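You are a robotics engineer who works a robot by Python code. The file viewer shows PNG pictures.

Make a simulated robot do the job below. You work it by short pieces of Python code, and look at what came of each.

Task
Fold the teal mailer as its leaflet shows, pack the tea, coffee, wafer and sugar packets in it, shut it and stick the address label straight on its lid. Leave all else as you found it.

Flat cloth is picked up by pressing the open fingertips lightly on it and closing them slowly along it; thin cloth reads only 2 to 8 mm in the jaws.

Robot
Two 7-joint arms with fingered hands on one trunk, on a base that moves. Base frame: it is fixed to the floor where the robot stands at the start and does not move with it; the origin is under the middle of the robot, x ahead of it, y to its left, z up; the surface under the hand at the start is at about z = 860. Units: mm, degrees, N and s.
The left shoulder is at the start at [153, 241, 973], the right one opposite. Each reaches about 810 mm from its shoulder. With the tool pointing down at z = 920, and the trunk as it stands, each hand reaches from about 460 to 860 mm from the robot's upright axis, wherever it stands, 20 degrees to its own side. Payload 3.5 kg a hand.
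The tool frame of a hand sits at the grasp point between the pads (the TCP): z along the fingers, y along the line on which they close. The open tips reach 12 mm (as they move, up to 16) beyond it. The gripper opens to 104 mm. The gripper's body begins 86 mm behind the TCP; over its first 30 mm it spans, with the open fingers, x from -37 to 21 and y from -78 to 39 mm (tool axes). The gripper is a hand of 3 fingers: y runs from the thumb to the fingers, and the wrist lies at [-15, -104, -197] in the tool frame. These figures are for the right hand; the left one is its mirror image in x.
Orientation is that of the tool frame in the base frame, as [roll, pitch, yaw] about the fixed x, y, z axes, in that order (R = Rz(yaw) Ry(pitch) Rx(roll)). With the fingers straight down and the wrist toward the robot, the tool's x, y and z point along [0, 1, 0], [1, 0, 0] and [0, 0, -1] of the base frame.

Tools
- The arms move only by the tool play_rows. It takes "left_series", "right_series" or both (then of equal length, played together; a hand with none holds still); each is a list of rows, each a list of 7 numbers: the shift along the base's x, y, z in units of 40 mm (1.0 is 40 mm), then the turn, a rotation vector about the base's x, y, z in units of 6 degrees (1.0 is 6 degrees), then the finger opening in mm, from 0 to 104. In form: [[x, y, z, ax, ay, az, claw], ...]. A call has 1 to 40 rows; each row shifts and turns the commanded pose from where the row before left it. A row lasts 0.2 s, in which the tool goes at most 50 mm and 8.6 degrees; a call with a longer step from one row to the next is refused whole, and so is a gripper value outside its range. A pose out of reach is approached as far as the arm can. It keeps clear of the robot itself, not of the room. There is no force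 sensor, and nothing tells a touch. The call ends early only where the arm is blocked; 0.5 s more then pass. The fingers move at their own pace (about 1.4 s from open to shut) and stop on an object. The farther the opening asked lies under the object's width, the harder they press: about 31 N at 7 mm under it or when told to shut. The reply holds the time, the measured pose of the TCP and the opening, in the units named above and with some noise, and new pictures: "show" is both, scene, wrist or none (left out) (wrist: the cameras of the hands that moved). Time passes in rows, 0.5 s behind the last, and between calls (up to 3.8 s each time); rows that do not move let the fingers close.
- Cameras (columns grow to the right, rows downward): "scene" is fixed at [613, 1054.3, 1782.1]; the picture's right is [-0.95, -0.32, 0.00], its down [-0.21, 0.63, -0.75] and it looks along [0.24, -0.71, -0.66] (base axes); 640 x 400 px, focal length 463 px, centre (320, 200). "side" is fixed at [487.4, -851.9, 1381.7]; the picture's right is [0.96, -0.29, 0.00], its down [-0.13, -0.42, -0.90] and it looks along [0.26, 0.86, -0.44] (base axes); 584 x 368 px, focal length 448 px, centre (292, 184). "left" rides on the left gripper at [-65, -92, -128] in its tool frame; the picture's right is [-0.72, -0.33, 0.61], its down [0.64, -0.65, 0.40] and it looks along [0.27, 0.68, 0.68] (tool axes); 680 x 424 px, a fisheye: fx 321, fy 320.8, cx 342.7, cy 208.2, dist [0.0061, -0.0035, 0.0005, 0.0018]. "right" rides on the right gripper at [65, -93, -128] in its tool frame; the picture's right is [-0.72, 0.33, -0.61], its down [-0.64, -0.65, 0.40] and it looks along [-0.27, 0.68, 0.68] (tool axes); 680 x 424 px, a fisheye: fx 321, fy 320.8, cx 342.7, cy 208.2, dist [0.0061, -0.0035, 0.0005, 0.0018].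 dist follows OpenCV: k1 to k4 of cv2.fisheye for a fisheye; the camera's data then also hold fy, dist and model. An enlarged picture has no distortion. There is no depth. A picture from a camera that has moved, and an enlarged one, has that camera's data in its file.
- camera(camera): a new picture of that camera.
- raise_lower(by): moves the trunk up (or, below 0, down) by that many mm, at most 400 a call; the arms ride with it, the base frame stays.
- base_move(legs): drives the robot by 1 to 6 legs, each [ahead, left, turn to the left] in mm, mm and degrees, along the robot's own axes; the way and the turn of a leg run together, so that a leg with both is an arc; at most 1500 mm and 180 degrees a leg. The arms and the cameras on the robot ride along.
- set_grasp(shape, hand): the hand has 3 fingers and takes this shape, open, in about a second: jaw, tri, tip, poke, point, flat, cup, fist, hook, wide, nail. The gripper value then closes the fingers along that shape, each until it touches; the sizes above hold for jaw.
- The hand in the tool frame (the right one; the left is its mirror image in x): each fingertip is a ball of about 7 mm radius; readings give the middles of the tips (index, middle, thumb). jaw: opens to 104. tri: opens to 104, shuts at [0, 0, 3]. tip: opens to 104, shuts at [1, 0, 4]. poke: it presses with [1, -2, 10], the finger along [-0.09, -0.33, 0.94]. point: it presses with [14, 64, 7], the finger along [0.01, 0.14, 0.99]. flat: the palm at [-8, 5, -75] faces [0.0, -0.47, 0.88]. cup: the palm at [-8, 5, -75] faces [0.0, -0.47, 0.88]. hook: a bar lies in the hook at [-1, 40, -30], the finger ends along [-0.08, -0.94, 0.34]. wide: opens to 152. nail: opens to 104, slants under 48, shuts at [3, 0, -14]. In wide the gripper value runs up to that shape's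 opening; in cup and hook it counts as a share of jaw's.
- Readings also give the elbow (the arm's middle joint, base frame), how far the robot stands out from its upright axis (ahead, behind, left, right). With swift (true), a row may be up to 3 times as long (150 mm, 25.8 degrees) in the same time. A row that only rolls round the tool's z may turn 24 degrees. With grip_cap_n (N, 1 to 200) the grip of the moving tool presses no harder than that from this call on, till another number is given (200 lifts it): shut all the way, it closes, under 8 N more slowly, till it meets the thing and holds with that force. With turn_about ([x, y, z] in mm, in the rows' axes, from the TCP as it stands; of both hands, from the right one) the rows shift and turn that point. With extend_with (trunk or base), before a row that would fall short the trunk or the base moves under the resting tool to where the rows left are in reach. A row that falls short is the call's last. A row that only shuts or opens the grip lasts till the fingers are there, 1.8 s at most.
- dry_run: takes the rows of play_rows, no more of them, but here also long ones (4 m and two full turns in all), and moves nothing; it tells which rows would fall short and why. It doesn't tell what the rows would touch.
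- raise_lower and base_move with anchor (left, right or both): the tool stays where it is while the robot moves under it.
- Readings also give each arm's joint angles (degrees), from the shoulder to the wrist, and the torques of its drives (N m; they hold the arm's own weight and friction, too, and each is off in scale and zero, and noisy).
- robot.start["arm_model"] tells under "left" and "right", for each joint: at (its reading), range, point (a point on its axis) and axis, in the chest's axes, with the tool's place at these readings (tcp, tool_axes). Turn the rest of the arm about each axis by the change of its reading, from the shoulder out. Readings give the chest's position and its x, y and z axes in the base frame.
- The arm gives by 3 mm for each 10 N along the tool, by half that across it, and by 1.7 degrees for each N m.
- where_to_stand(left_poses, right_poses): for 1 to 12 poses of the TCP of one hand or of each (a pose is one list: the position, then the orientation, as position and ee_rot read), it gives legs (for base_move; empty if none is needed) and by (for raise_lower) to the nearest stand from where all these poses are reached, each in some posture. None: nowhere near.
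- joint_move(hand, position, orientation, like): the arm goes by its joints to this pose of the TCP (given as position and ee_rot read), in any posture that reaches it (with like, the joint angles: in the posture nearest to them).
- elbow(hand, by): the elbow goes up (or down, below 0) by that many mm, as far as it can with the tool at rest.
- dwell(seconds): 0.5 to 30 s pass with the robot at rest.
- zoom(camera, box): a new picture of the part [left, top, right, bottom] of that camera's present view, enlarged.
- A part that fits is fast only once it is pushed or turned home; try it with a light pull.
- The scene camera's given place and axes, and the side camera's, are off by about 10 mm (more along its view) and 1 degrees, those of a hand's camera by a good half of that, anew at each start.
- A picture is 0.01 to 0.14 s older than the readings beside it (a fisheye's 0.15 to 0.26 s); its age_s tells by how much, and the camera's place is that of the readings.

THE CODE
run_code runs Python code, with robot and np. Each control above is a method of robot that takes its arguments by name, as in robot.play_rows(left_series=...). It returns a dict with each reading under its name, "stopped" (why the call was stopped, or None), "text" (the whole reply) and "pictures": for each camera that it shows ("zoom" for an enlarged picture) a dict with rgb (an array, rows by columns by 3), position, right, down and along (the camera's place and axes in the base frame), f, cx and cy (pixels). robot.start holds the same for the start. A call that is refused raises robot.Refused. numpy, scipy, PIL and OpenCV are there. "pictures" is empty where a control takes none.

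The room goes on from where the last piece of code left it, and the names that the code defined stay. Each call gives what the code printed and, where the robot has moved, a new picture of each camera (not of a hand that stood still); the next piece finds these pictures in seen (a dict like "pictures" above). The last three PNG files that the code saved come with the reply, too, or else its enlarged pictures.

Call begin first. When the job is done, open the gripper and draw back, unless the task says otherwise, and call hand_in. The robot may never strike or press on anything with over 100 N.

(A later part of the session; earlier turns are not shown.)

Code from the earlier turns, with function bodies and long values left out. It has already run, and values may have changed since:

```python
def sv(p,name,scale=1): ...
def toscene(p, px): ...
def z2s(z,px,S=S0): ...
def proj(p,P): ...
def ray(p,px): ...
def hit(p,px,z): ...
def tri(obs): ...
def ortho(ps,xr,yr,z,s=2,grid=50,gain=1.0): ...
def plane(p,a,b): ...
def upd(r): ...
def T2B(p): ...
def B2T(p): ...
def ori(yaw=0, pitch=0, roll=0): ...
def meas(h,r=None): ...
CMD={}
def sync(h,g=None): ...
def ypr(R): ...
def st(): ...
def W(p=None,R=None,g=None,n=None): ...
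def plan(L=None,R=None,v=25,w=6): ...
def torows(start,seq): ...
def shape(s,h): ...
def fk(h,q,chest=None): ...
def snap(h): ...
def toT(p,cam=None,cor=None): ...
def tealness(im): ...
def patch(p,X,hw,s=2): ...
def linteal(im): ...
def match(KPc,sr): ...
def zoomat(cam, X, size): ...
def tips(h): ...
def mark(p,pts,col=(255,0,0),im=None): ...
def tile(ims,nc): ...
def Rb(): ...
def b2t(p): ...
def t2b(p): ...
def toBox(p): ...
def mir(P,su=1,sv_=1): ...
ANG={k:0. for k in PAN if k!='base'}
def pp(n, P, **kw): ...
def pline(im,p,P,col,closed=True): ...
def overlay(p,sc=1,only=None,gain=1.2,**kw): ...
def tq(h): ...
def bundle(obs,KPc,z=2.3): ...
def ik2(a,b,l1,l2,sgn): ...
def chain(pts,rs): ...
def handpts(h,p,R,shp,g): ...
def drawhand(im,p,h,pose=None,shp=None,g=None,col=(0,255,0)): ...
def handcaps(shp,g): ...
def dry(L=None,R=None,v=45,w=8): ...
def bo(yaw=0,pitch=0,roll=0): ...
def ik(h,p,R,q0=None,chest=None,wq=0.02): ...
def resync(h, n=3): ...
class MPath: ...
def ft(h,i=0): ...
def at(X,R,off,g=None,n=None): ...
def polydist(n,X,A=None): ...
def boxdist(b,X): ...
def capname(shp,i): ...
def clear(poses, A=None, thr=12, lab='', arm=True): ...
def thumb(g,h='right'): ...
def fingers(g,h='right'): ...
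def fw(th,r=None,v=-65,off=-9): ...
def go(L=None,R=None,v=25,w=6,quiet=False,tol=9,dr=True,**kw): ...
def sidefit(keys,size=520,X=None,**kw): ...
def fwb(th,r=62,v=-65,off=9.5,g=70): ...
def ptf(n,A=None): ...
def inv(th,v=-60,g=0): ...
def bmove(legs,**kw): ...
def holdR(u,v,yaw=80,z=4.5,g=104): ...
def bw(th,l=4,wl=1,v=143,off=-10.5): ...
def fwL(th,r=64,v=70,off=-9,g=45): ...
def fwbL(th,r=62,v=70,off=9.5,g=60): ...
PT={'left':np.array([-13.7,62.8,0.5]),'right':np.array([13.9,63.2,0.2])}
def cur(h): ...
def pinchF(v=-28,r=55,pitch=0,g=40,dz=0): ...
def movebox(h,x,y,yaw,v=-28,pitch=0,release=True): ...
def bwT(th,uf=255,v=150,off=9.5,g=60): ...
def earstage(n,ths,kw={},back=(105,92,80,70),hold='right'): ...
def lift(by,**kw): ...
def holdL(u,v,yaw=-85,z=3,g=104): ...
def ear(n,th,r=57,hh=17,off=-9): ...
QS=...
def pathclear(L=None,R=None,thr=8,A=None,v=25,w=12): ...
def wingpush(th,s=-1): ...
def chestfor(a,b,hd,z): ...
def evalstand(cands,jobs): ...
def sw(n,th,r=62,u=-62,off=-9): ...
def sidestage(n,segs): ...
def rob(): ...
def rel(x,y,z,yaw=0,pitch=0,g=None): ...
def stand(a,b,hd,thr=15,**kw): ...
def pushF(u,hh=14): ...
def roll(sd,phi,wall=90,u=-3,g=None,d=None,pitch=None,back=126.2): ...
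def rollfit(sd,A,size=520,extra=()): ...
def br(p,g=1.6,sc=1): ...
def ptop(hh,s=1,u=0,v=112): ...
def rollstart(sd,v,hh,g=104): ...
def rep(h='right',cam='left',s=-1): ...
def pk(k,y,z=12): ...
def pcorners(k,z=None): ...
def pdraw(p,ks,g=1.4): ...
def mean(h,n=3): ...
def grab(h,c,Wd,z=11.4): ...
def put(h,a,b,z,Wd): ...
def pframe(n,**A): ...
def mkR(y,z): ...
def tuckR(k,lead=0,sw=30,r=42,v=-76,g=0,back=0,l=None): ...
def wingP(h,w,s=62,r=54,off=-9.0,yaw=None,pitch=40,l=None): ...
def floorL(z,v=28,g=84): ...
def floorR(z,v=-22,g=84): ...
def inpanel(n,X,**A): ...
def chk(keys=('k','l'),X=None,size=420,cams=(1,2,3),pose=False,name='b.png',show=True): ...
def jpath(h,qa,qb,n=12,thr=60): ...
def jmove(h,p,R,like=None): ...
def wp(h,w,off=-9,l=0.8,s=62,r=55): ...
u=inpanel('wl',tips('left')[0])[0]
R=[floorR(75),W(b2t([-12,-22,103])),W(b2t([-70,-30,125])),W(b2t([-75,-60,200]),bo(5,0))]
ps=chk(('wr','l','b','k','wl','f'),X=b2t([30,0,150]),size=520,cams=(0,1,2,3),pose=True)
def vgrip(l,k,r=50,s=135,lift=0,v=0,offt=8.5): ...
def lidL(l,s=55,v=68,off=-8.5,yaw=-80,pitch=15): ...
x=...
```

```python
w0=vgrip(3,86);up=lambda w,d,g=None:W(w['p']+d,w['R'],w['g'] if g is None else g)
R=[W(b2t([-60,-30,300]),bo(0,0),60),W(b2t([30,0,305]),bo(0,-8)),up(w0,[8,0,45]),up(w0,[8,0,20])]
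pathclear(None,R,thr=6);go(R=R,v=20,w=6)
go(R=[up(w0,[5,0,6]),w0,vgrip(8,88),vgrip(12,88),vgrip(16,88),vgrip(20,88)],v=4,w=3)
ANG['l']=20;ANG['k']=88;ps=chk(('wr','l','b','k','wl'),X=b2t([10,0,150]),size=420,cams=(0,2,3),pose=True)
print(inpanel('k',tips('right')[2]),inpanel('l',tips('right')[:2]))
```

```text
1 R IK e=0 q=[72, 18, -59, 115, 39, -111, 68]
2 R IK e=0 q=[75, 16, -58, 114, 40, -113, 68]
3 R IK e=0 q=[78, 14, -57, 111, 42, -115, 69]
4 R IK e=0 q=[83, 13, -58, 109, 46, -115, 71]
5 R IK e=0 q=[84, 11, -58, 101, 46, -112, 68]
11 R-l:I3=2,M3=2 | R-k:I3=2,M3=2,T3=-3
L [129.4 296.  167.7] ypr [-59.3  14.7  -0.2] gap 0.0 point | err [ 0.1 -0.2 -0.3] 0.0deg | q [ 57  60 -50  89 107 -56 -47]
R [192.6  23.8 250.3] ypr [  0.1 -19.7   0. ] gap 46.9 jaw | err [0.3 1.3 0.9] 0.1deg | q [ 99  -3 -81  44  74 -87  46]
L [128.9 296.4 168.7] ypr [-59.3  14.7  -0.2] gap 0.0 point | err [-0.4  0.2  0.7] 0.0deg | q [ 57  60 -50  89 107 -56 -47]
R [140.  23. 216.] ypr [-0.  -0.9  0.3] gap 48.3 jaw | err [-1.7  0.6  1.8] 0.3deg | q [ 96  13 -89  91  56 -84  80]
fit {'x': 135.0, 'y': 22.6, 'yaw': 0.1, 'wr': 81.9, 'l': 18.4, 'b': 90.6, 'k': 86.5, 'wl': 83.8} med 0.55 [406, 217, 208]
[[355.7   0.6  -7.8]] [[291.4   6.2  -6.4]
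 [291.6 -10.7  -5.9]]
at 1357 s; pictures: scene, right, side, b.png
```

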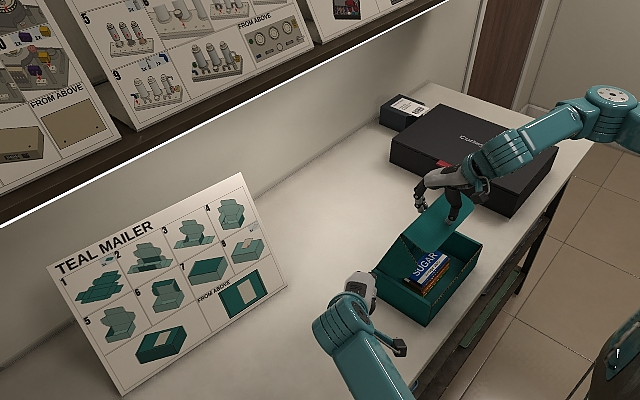

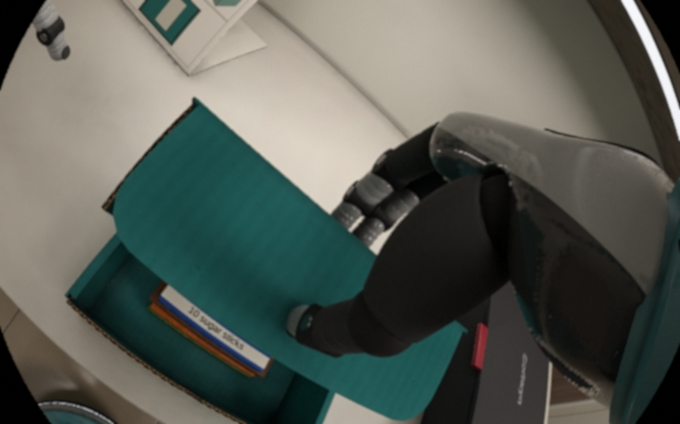

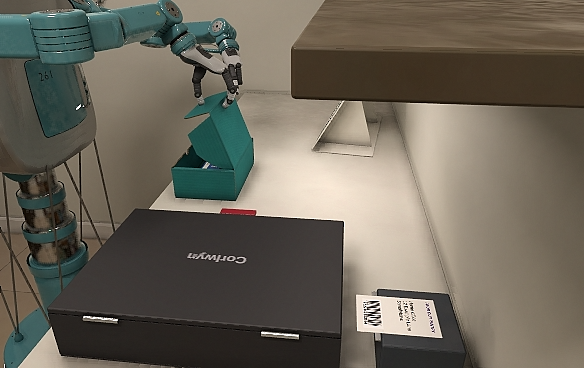

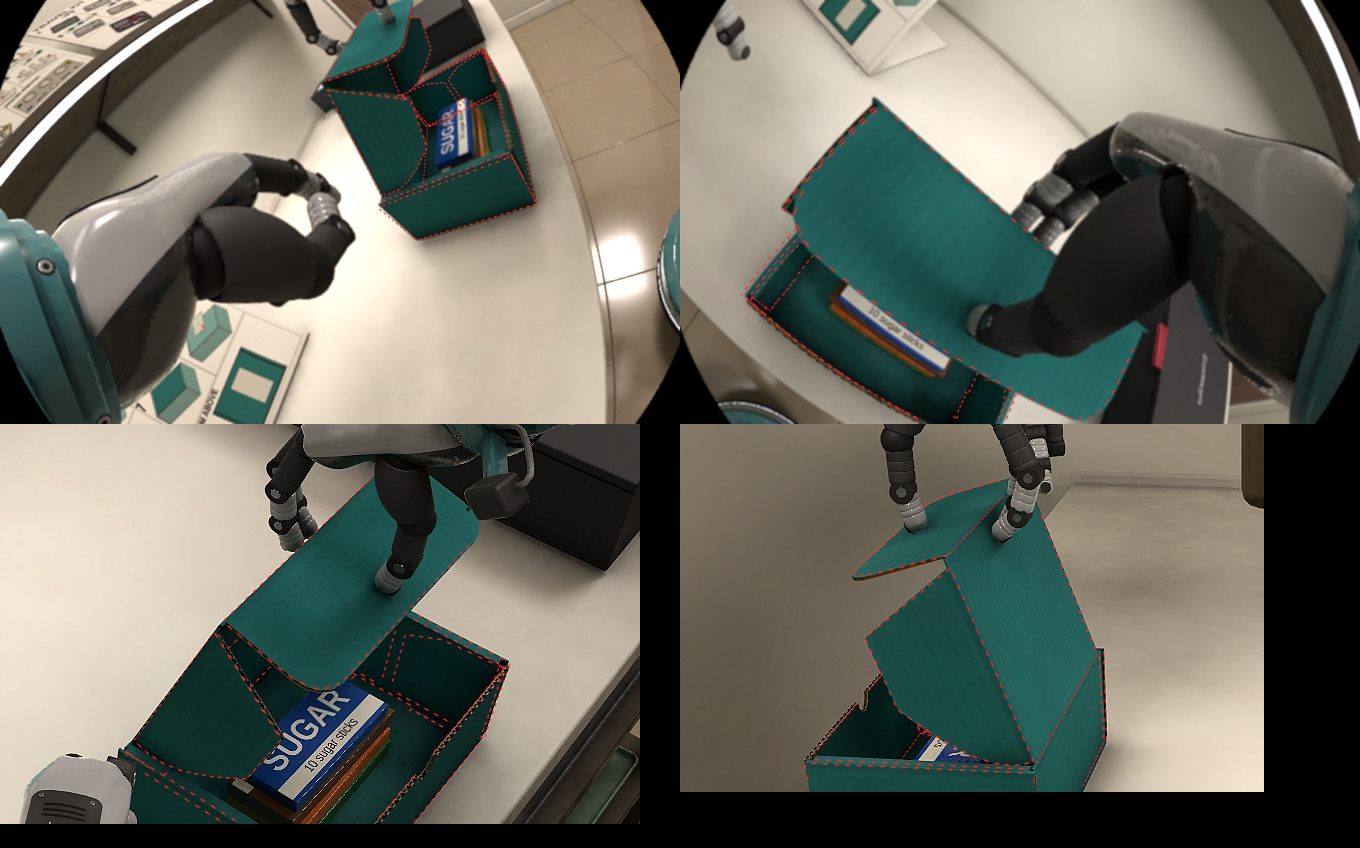

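```python
go(R=[vgrip(l,88) for l in(23,26,29,31)],v=3,w=2)
ANG['l']=29;ANG['wr']=ANG['wl']=87;ps=chk(('wr','l','b','k','wl'),X=b2t([10,0,140]),size=420,cams=(0,2,3),pose=True,show=False)
z=[zoomat('left',b2t([35,108,85]),150),zoomat('scene',b2t([35,108,85]),170),zoomat('side',b2t([35,-108,85]),170),zoomat('scene',b2t([20,-108,85]),200)]
sv(tile([br(x,1.8) for x in z],2),'a.png')
```

```text
L [129.  296.5 168.6] ypr [-59.3  14.7  -0.2] gap 0.0 point | err [-0.3  0.2  0.6] 0.0deg | q [ 57  60 -50  89 107 -56 -47]
R [114.6  21.5 199.4] ypr [-0.  10.7  0.2] gap 48.9 jaw | err [-0.2 -1.1  2. ] 0.2deg | q [ 95  16 -95 106  41 -88  94]
fit {'x': 135.0, 'y': 22.2, 'yaw': 0.1, 'wr': 85.6, 'l': 31.5, 'b': 90.0, 'k': 86.3, 'wl': 86.3} med 0.52 [344, 240, 234]
at 1360 s; pictures: scene, right, side, a.png
```

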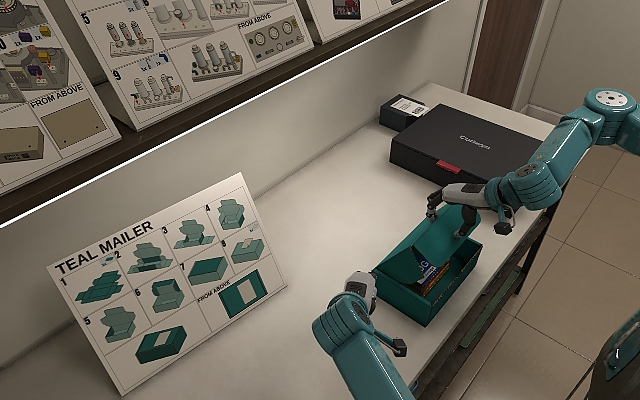

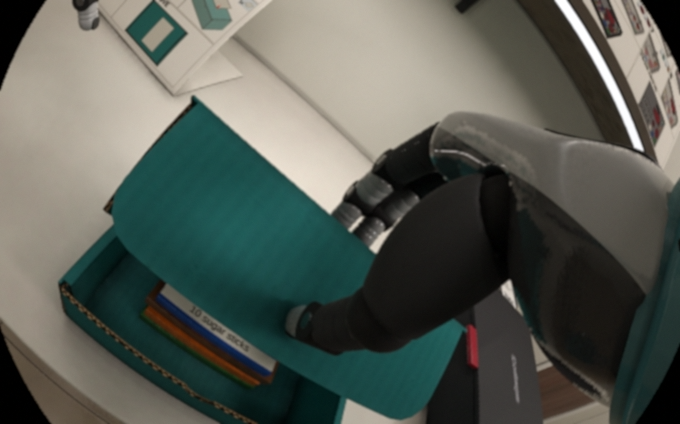

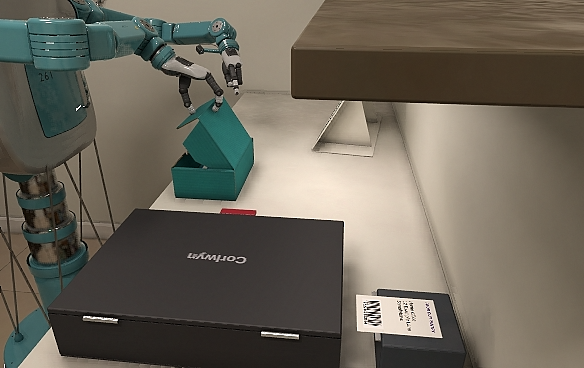

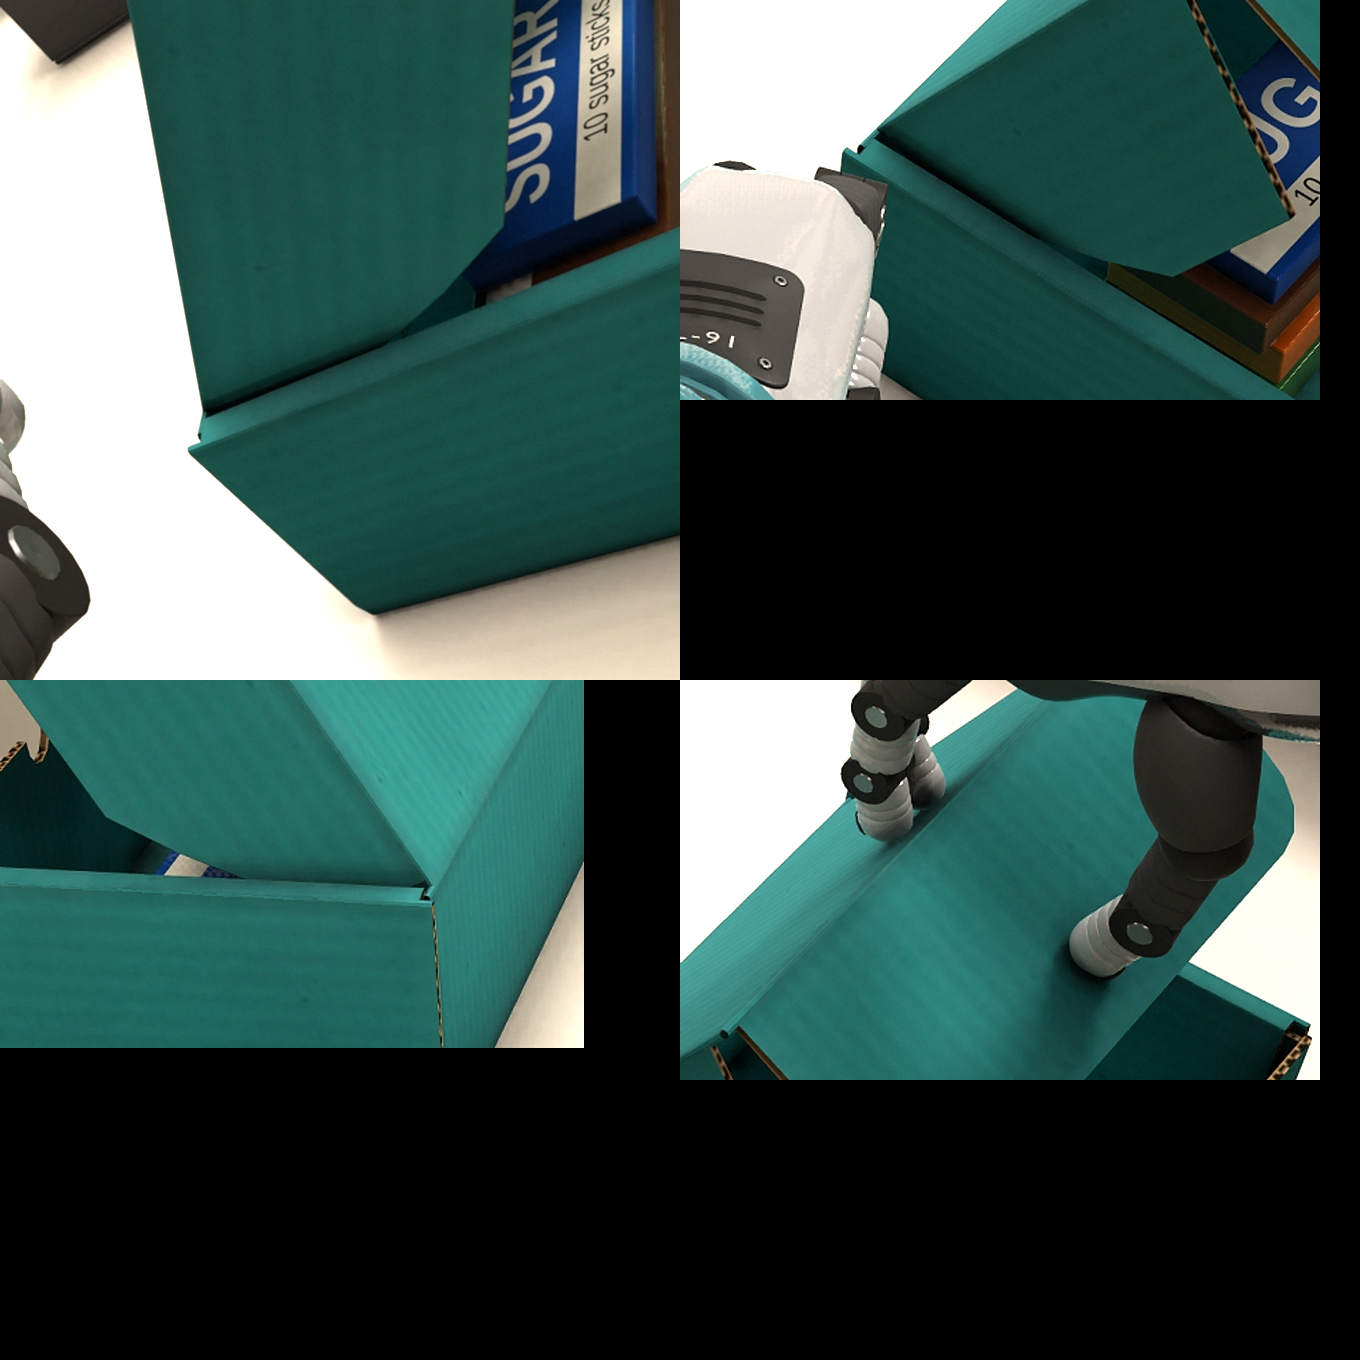

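```python
go(R=[vgrip(l,86) for l in(33,36,39,42,45)],v=3,w=2)
ANG['l']=44;ANG['wr']=ANG['wl']=88;ANG['k']=85;ps=chk(('wr','l','b','k','wl'),X=b2t([0,0,120]),size=400,cams=(0,2,3),pose=True,show=True)
z=[zoomat('left',b2t([0,108,85]),190),zoomat('side',b2t([0,-108,85]),200)]
sv(tile([br(x,1.8) for x in z],2),'a.png')
```

```text
L [128.9 296.4 168.7] ypr [-59.3  14.7  -0.2] gap 0.0 point | err [-0.4  0.2  0.7] 0.0deg | q [ 57  60 -50  89 107 -56 -47]
R [ 88.8  22.1 175.6] ypr [ 0.1 22.3 -0. ] gap 46.8 jaw | err [-1.9 -0.   2.7] 0.2deg | q [  91   14 -103  116   23  -95  106]
fit {'x': 135.1, 'y': 22.0, 'yaw': 0.1, 'wr': 87.1, 'l': 44.5, 'b': 90.0, 'k': 85.8, 'wl': 88.1} med 0.55 [297, 205, 208]
at 1364 s; pictures: scene, right, side, b.png, a.png
```

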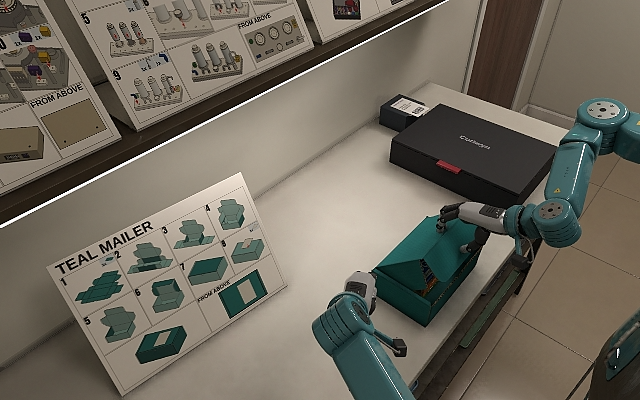

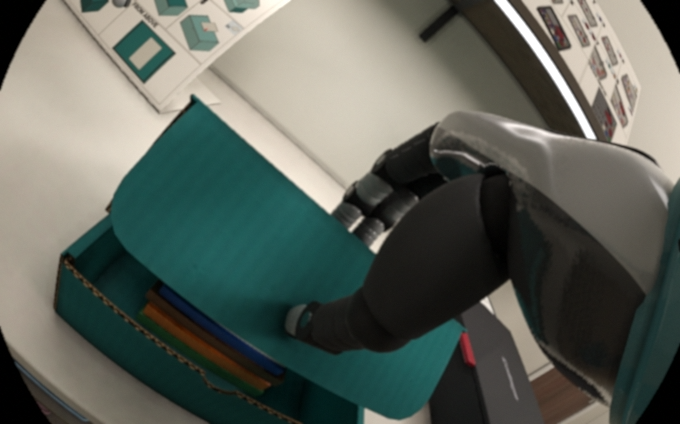

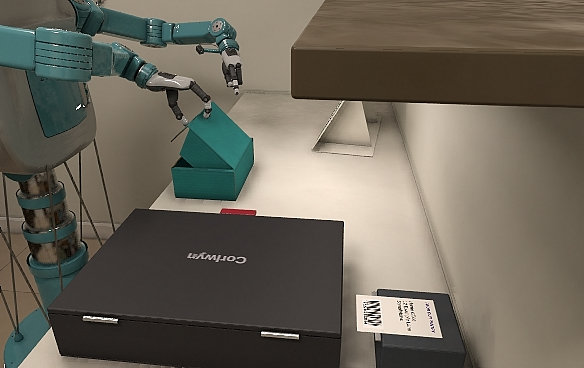

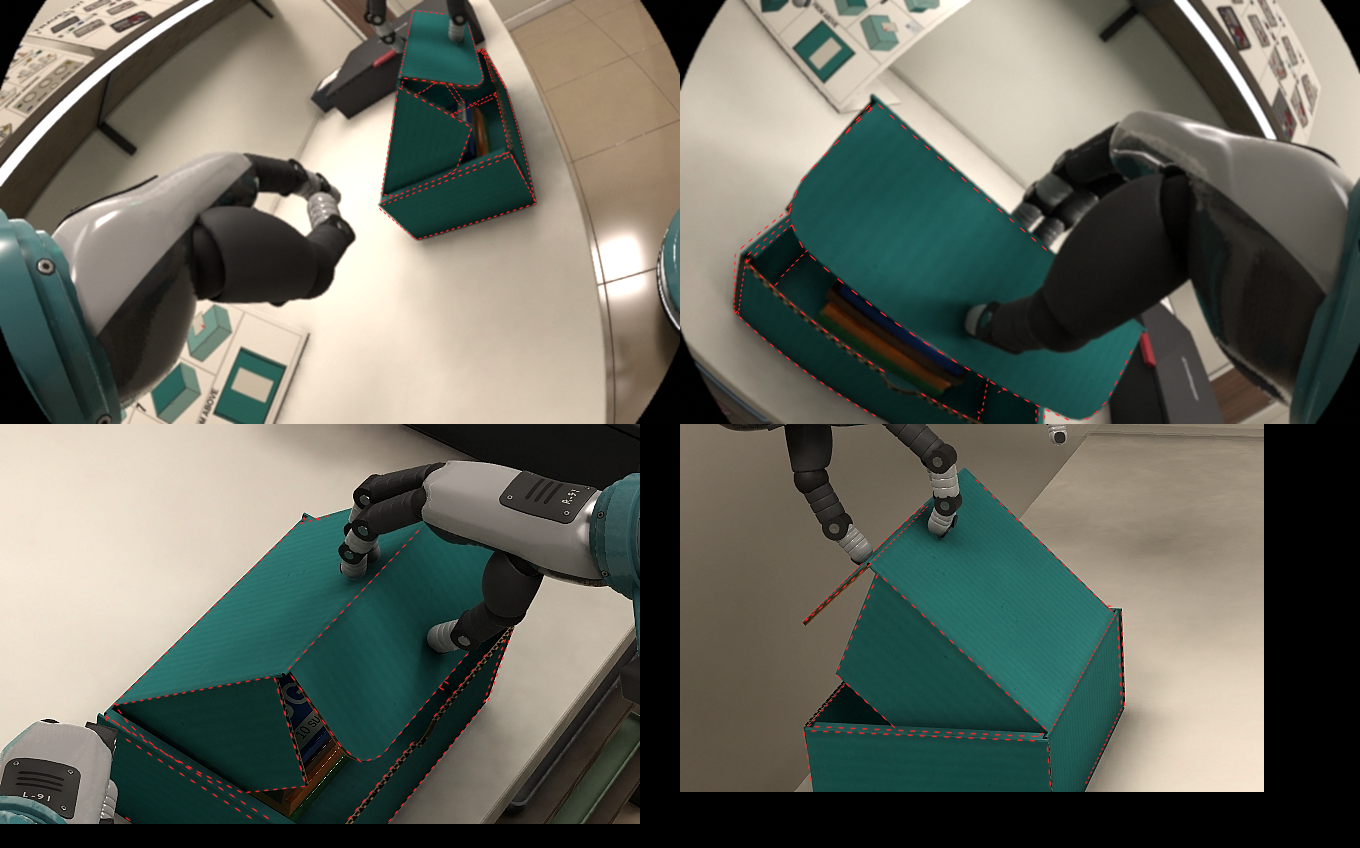

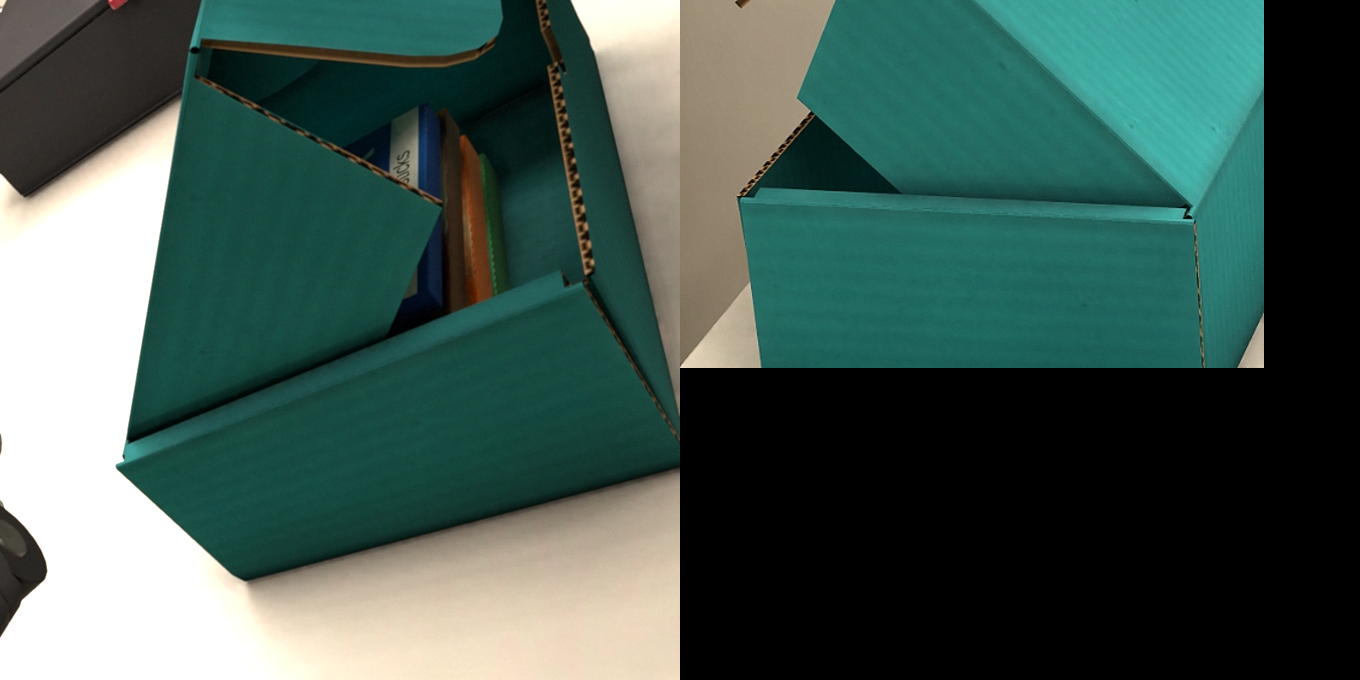

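```python
def lidL(l,s=55,v=66,off=-9.5,yaw=-75,pitch=3): return at(pp('l',[154.5+s,v,off],l=l),bo(yaw,pitch),PT['left'])
x=lidL(45,off=-26)
L=[W(x['p']+[-10,70,50],x['R']),W(x['p']+[0,0,25]),x]
pathclear(L,None,thr=14)
for l in(45,55,66):
    x=lidL(l);w=vgrip(l,108 if l>50 else 88,55,128,12);clear({'left':(x['p'],x['R'],'point',0),'right':(w['p'],w['R'],'jaw',w['g'])},dict(l=l,k=108 if l>50 else 88),thr=10,lab=f"{l} {w['g']} {w['pt']:.0f}")
go(L=L,v=18,w=6)
go(L=[lidL(45,off=-13),lidL(46)],v=3)
print(inpanel('l',tips('left')[0]))
ps=chk(('l','b','k'),X=b2t([0,0,120]),size=400,cams=(2,3),pose=False,show=True)
dry(L=[lidL(l) for l in(47,50,53,56,60,66)],R=[vgrip(l,k,r,128,12) for l,k,r in[(47,90,53),(50,100,55),(53,106,56),(56,108,56),(60,108,55),(66,108,47)]])
```

```text
45 67.0 24 L-l:I2=6,I3=-2,T3=9 | R-k:T3=-1
55 62.0 48 L-l:I2=7,I3=-2 | R-k:T3=-1
66 62.0 59 L-l:I2=9,I3=-2 | R IK e=0 q=[77, 3, -129, 103, -22, -115, 122] | R-f:T3=4 | R-k:T3=-1
L [187.  152.9 136.6] ypr [-74.9   3.    0. ] gap 0.0 point | err [0.2 0.7 2.2] 0.0deg | q [ 72  27 -61  62  94 -69 -51]
R [ 88.6  22.1 175.6] ypr [ 0.1 22.3 -0. ] gap 47.4 jaw | err [-2.1 -0.   2.7] 0.2deg | q [  91   14 -104  115   23  -95  106]
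L [174.1 151.6 123.5] ypr [-74.8   2.9   0.1] gap 0.0 point | err [-0.3 -0.6  1.4] 0.2deg | q [ 70  29 -61  67  93 -67 -49]
R [ 88.6  22.1 175.6] ypr [ 0.  22.2 -0.1] gap 48.8 jaw | err [-2.1 -0.   2.7] 0.3deg | q [  91   14 -104  115   23  -95  106]
[[211.2  65.7  -9.2]]
fit {'l': 44.5, 'b': 90.0, 'k': 85.3} med 0.31 [118, 210]
every row is in reach
left fingertips at the last pose, as now bent (base frame): [[660.0, 313.0, 973.0], [694.0, 382.0, 1027.0], [661.0, 347.0, 998.0]]
right fingertips at the last pose, as now bent (base frame): [[578.0, 282.0, 1009.0], [572.0, 267.0, 1009.0], [542.0, 291.0, 957.0]]
at 1369 s; pictures: scene, left, side, b.png
```

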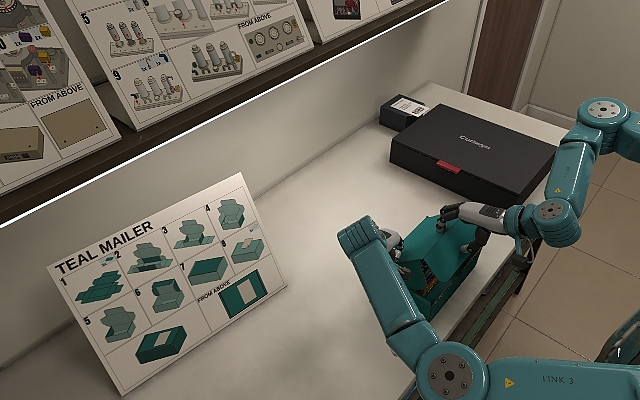

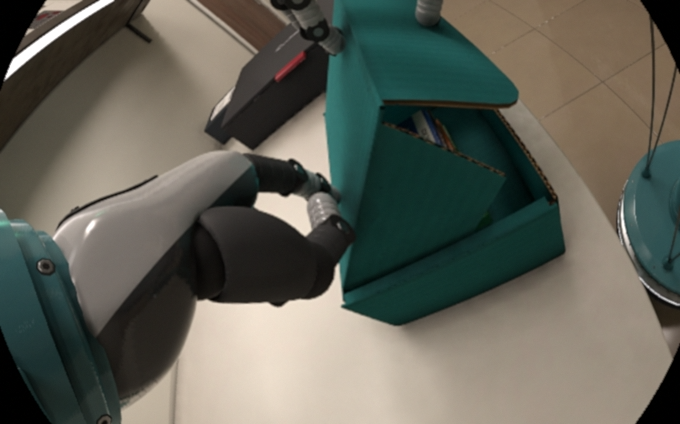

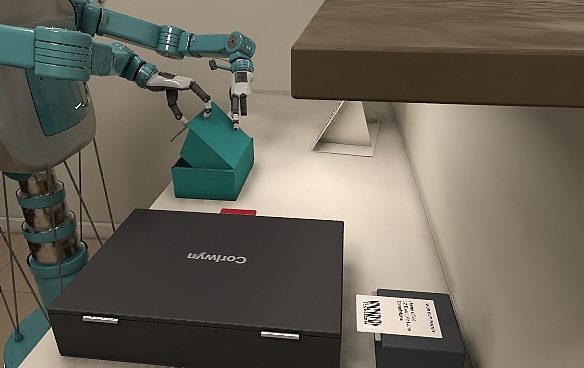

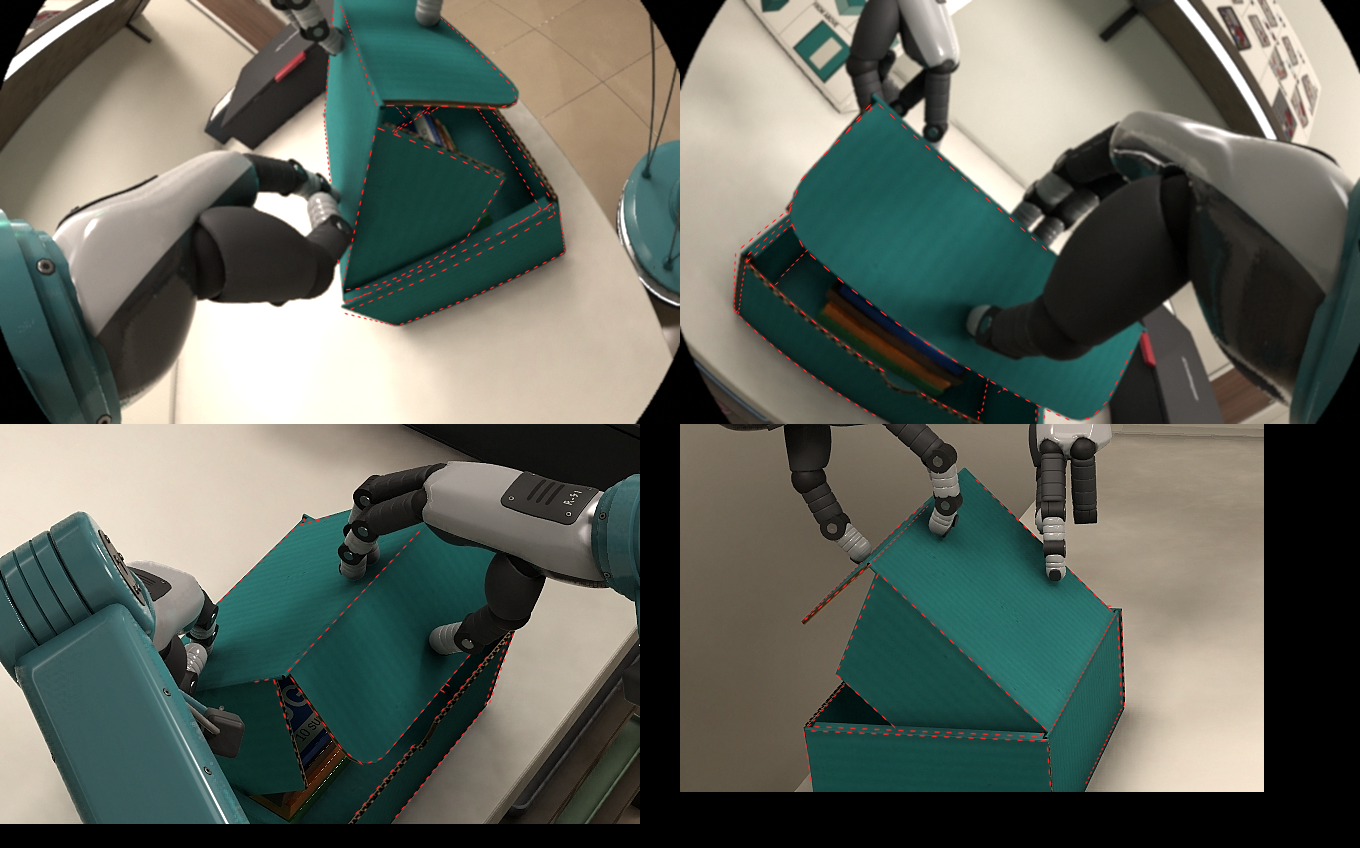

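```python
def thumbOn(l,k,r,pitch=38,g=70,off=8.0): return at(pp('k',[303+r,0,-off],l=l,k=k),bo(0,pitch),thumb(g),g)
S=[(46,87,51,25,56),(47,90,52,29,63),(48,95,53,33,70),(50,100,54,36,70),(53,105,55,38,70),(55,107,55,38,70)]
for l,k,r,pt,g in S+[(60,107,55,40,70),(66,107,47,40,70)]:
    x=lidL(l+2);w=thumbOn(l,k,r,pt,g);clear({'left':(x['p'],x['R'],'point',0),'right':(w['p'],w['R'],'jaw',g)},dict(l=l,k=k),thr=8,lab=str(l))
go(L=[lidL(l+2.5) for l,*_ in S],R=[thumbOn(*s) for s in S],v=2.5,w=2)
ANG['l']=55;ANG['k']=105;ps=chk(('l','b','k','f'),X=b2t([0,0,110]),size=380,cams=(0,2,3),pose=True,show=True)
print(inpanel('l',tips('left')[0]),inpanel('k',tips('right')[2]),'tip',t2b(pp('k',[375.5,0,-1.5])))
```

```text
46 L-l:I2=4,I3=-4,T3=8 | R-l:I3=6,M3=6 | R-k:T3=-1
47 L-l:I2=4,I3=-4 | R-k:T3=-1
48 L-l:I2=4,I3=-4 | R-k:T3=-1
50 L-l:I2=5,I3=-4 | R-k:T3=-1
53 L-l:I2=5,I3=-4 | R-k:T3=-1
55 L-l:I2=6,I3=-4 | R-k:T3=-1
60 L-l:I2=6,I3=-4 | R-k:T3=-1
66 L-l:I2=7,I3=-4 | R-k:T3=-1
L [165.7 152.3 117.2] ypr [-74.8   3.1   0. ] gap 0.0 point | err [-0.4  0.1  2.6] 0.1deg | q [ 69  31 -61  70  92 -66 -47]
R [ 95.5  20.9 145.4] ypr [ 0.3 37.9  0.1] gap 70.9 jaw | err [-1.  -1.   2.5] 0.3deg | q [  86   10 -115  113    1 -101  115]
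fit {'x': 146.0, 'y': 23.3, 'yaw': 1.5, 'l': 57.0, 'b': 91.0, 'k': 94.1, 'f': 81.8} med 0.68 [207, 84, 201]
[[216.9  64.4  -8.7]] [[353.7  -1.6  -7.6]] tip [-87.   -0.   94.6]
at 1373 s; pictures: scene, right, left, side, b.png
```

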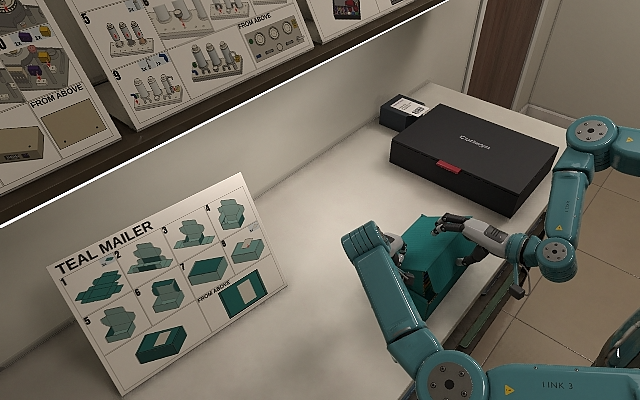

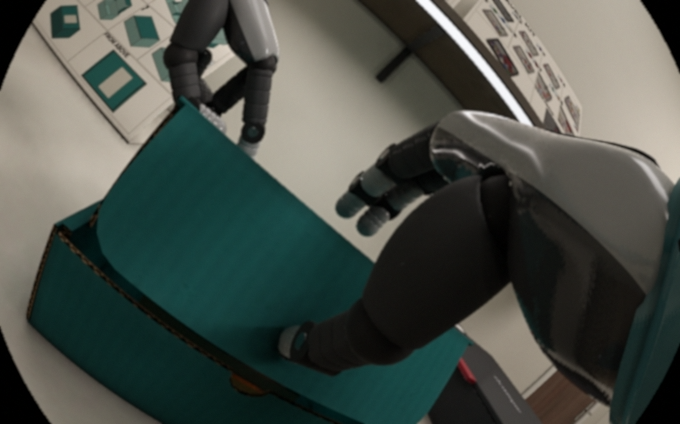

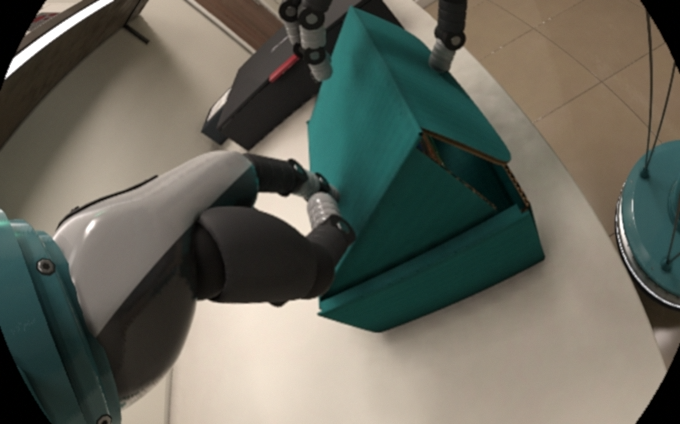

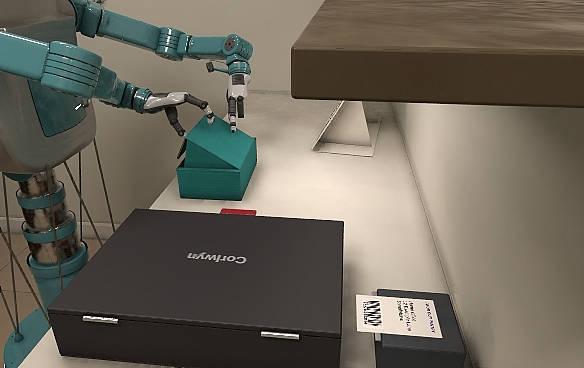

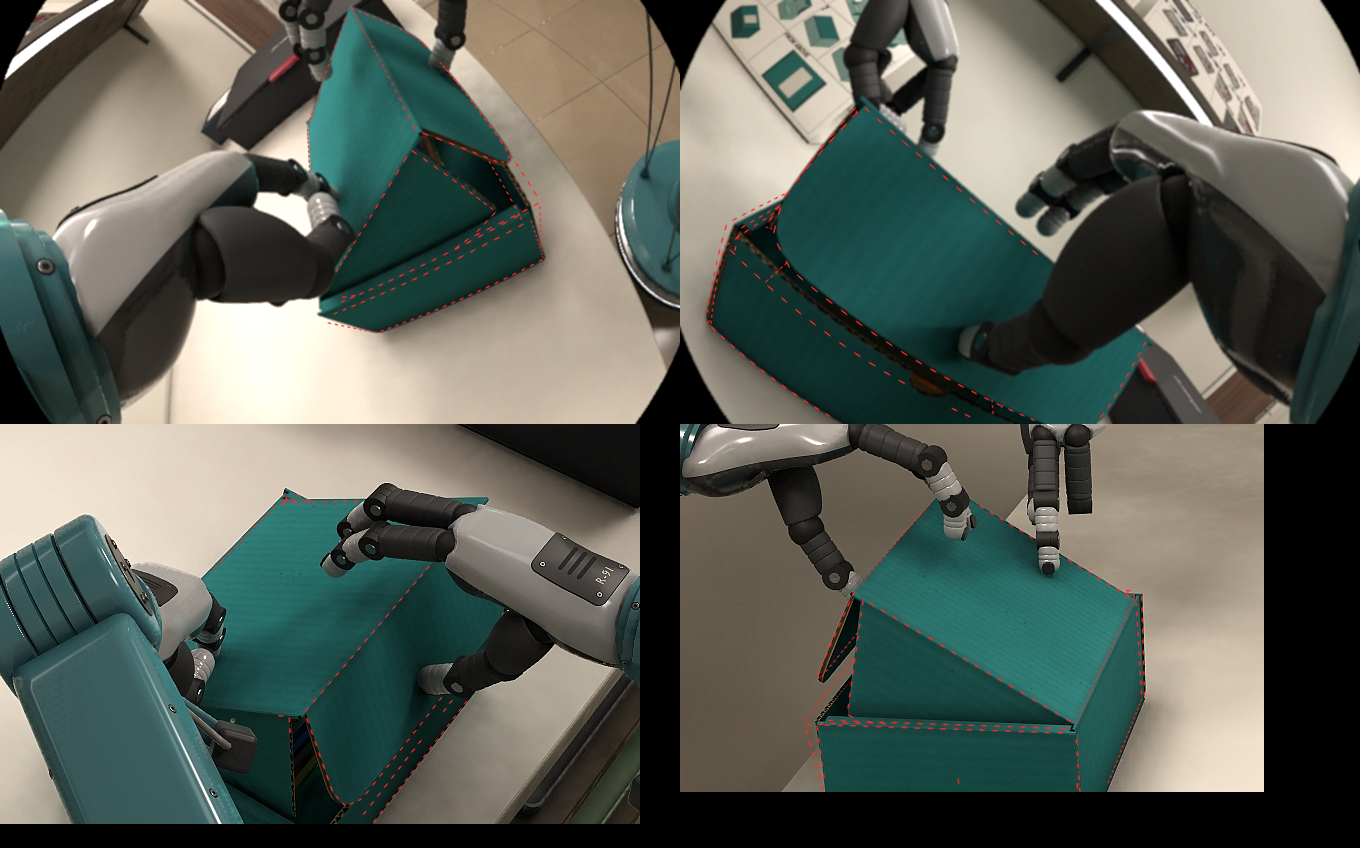

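```python
ANG['f']=89.7;ANG['b']=90
fit([ps[0],ps[2],ps[3]],keys=('l','k'),pose=True)
def stopL(d=0,v=40,yaw=-58,hh=58,g=104): return at(b2t([77.5+7.5+d,v,hh]),bo(yaw,0),np.array([-6,59,3.5]),g)
for l,k,r in[(55,91,51),(55,108,55),(61,108,55),(67,108,48)]:
    w=vgrip(l,k,r,114,offt=8);x=stopL();clear({'right':(w['p'],w['R'],'jaw',w['g']),'left':(x['p'],x['R'],'jaw',104)},dict(l=l,k=k),thr=9,lab=f"{l} {k} g{w['g']} pt{w['pt']:.0f}")
w=vgrip(56,91,51,114,offt=8);print(w['p']-CMD['right'][0])
go(R=[vgrip(56,92,51,114,lift=6,offt=8),w],v=2.5,w=2,quiet=True)
p0=CMD['left'][0]
go(L=[W(p0+[6,0,10])],v=3,quiet=True);go(L=[W(p0+[10,60,70])],v=15,quiet=True)
shape('jaw','left')
ps=chk(('l','k'),X=b2t([0,0,110]),size=380,cams=(0,2,3),pose=True,show=True)
```

```text
fit {'x': 145.3, 'y': 23.1, 'yaw': 1.5, 'l': 58.2, 'k': 93.5} med 0.70 [196, 81, 200]
55 91 g58.0 pt21 R-l:I3=-0,M3=-0 | R-k:T3=-1 | L-b:I2=-0,I3=0 | L-l:I2=-0,I3=4,T1=6 | L-sl:T2=5,T3=9 | L-tl:T2=5 | L-wl:T1=6
55 108 g53.5 pt35 R-l:I3=-0,M3=-0 | R-k:T3=-1 | L-b:I2=-0,I3=0 | L-l:I2=-0,I3=4,T1=6 | L-sl:T2=5,T3=9 | L-tl:T2=5 | L-wl:T1=6
61 108 g53.5 pt41 R-l:I3=-0,M3=-0 | R-k:T3=-1 | L-b:I2=-0,I3=0 | L-l:I2=-0,I3=4,T1=8 | L-sl:T2=5,T3=9 | L-tl:T2=5 | L-wl:T1=9
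67 108 g48.0 pt43 R-f:T3=7 | R-l:I3=-0,M3=-0 | R-k:T3=-1 | L-b:I2=-0,I3=0 | L-l:I2=-0,I3=4 | L-sl:T2=5,T3=9 | L-tl:T2=5
[-0.4 -0.1 -2.5]
fit {'x': 148.2, 'y': 23.2, 'yaw': 1.5, 'l': 58.9, 'k': 85.7} med 0.62 [221, 97, 215]
at 1380 s; pictures: scene, right, left, side, b.png
```

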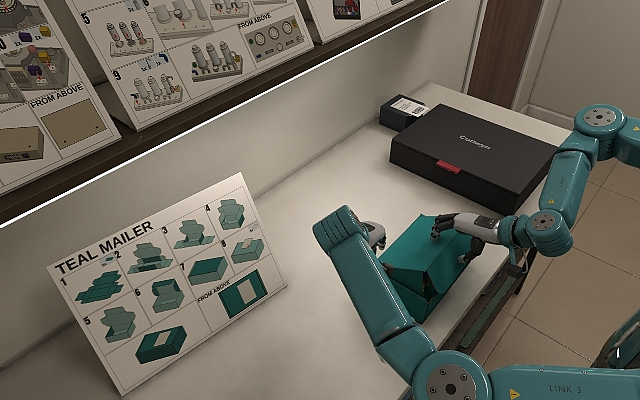

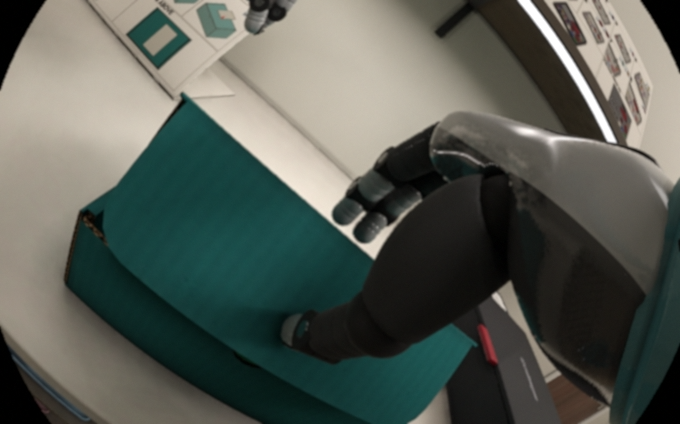

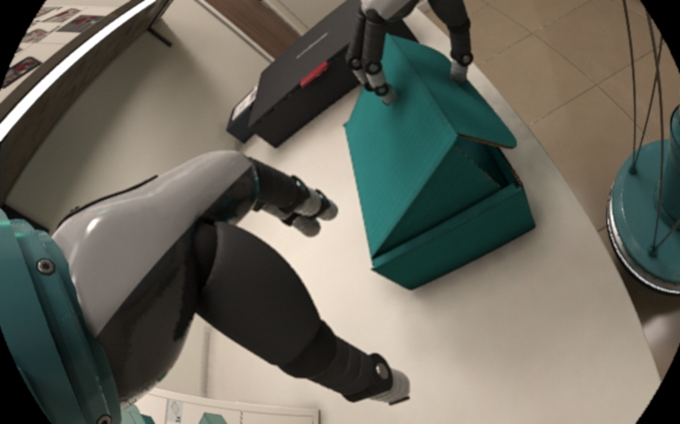

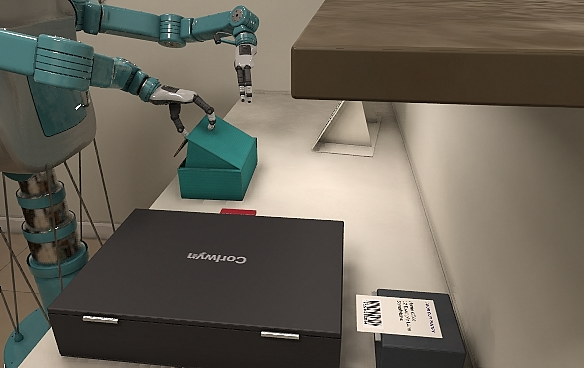

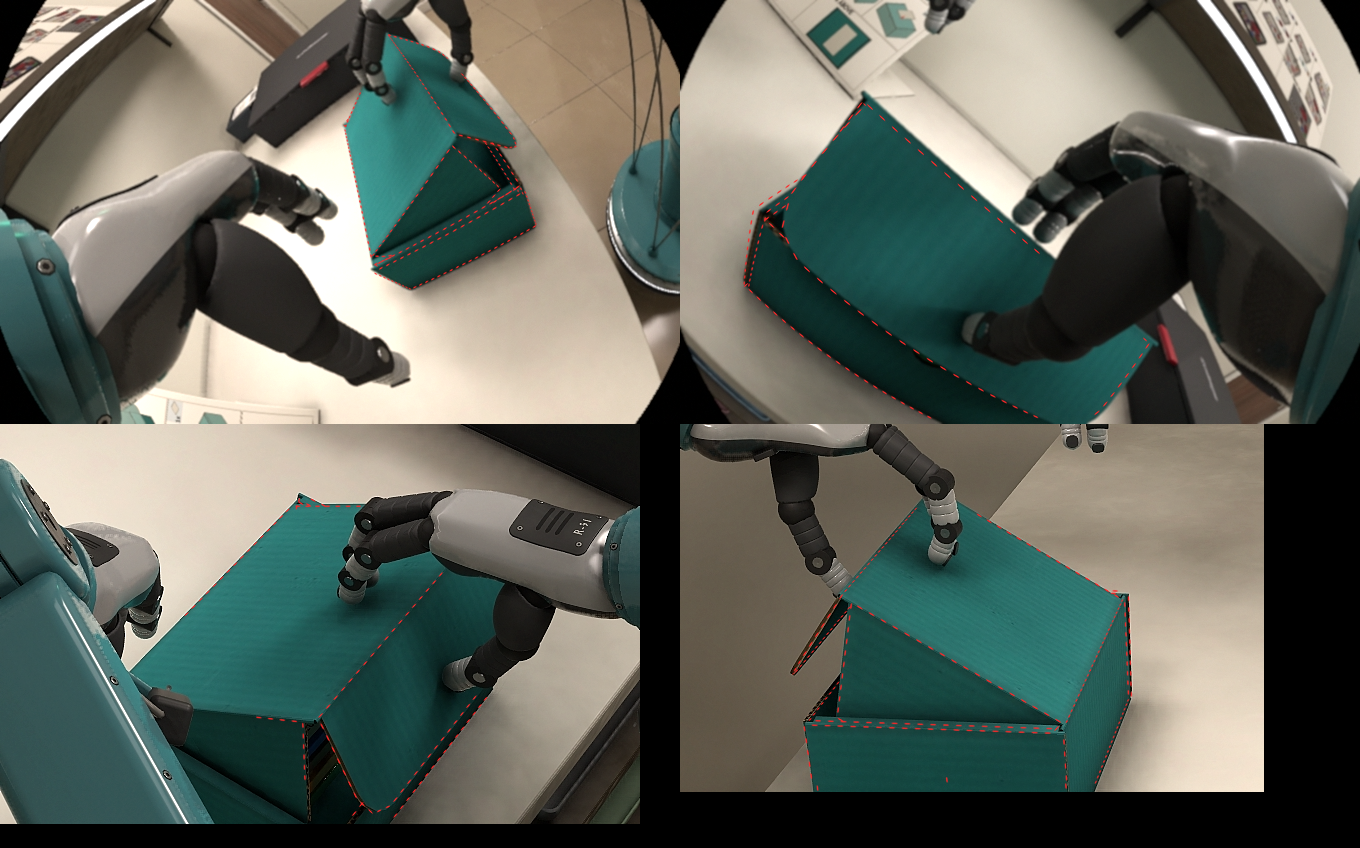

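```python
def stopL(d=0,v=44,yaw=-62,hh=56,g=104): return at(b2t([77.5+7.5+d,v,hh]),bo(yaw,0),np.array([-6,59,3.5]),g)
x=stopL(12)
L=[W(x['p']+[0,5,90],x['R']),x,stopL(2)]
pathclear(L,None,thr=7)
go(L=L[:2],v=14,w=5,quiet=True);e=mean('left',2)-CMD['left'][0];print(e)
x=stopL(0.5);go(L=[W(x['p']-e*[1,1,0],x['R'])],v=3)
print(t2b(tips('left')).round(1))
ps=chk(('l','k'),X=b2t([0,0,110]),size=380,cams=(0,2,3),pose=True,show=True)
```

```text
9 L-b:I2=1,I3=2 | L-l:I2=1,I3=7
[ 0.9 -1.   0.7]
L [208.5 125.1  60.9] ypr [-60.4  -0.   -0.1] gap 97.2 jaw | err [0.8 0.4 1.4] 0.1deg | q [ 69  20 -66  55  83 -56 -37]
R [ 95.2  21.5 141.2] ypr [ 1.7 22.5  0. ] gap 59.3 jaw | err [-0.9 -0.2  0.8] 0.2deg | q [  88   14 -107  113   18  -91  108]
[[ 85.9  46.   58.5]
 [101.   53.4  57.3]
 [ 35.  152.3  59.8]]
fit {'x': 146.6, 'y': 23.3, 'yaw': 2.4, 'l': 58.2, 'k': 85.8} med 0.52 [164, 70, 185]
at 1389 s; pictures: scene, left, side, b.png
```

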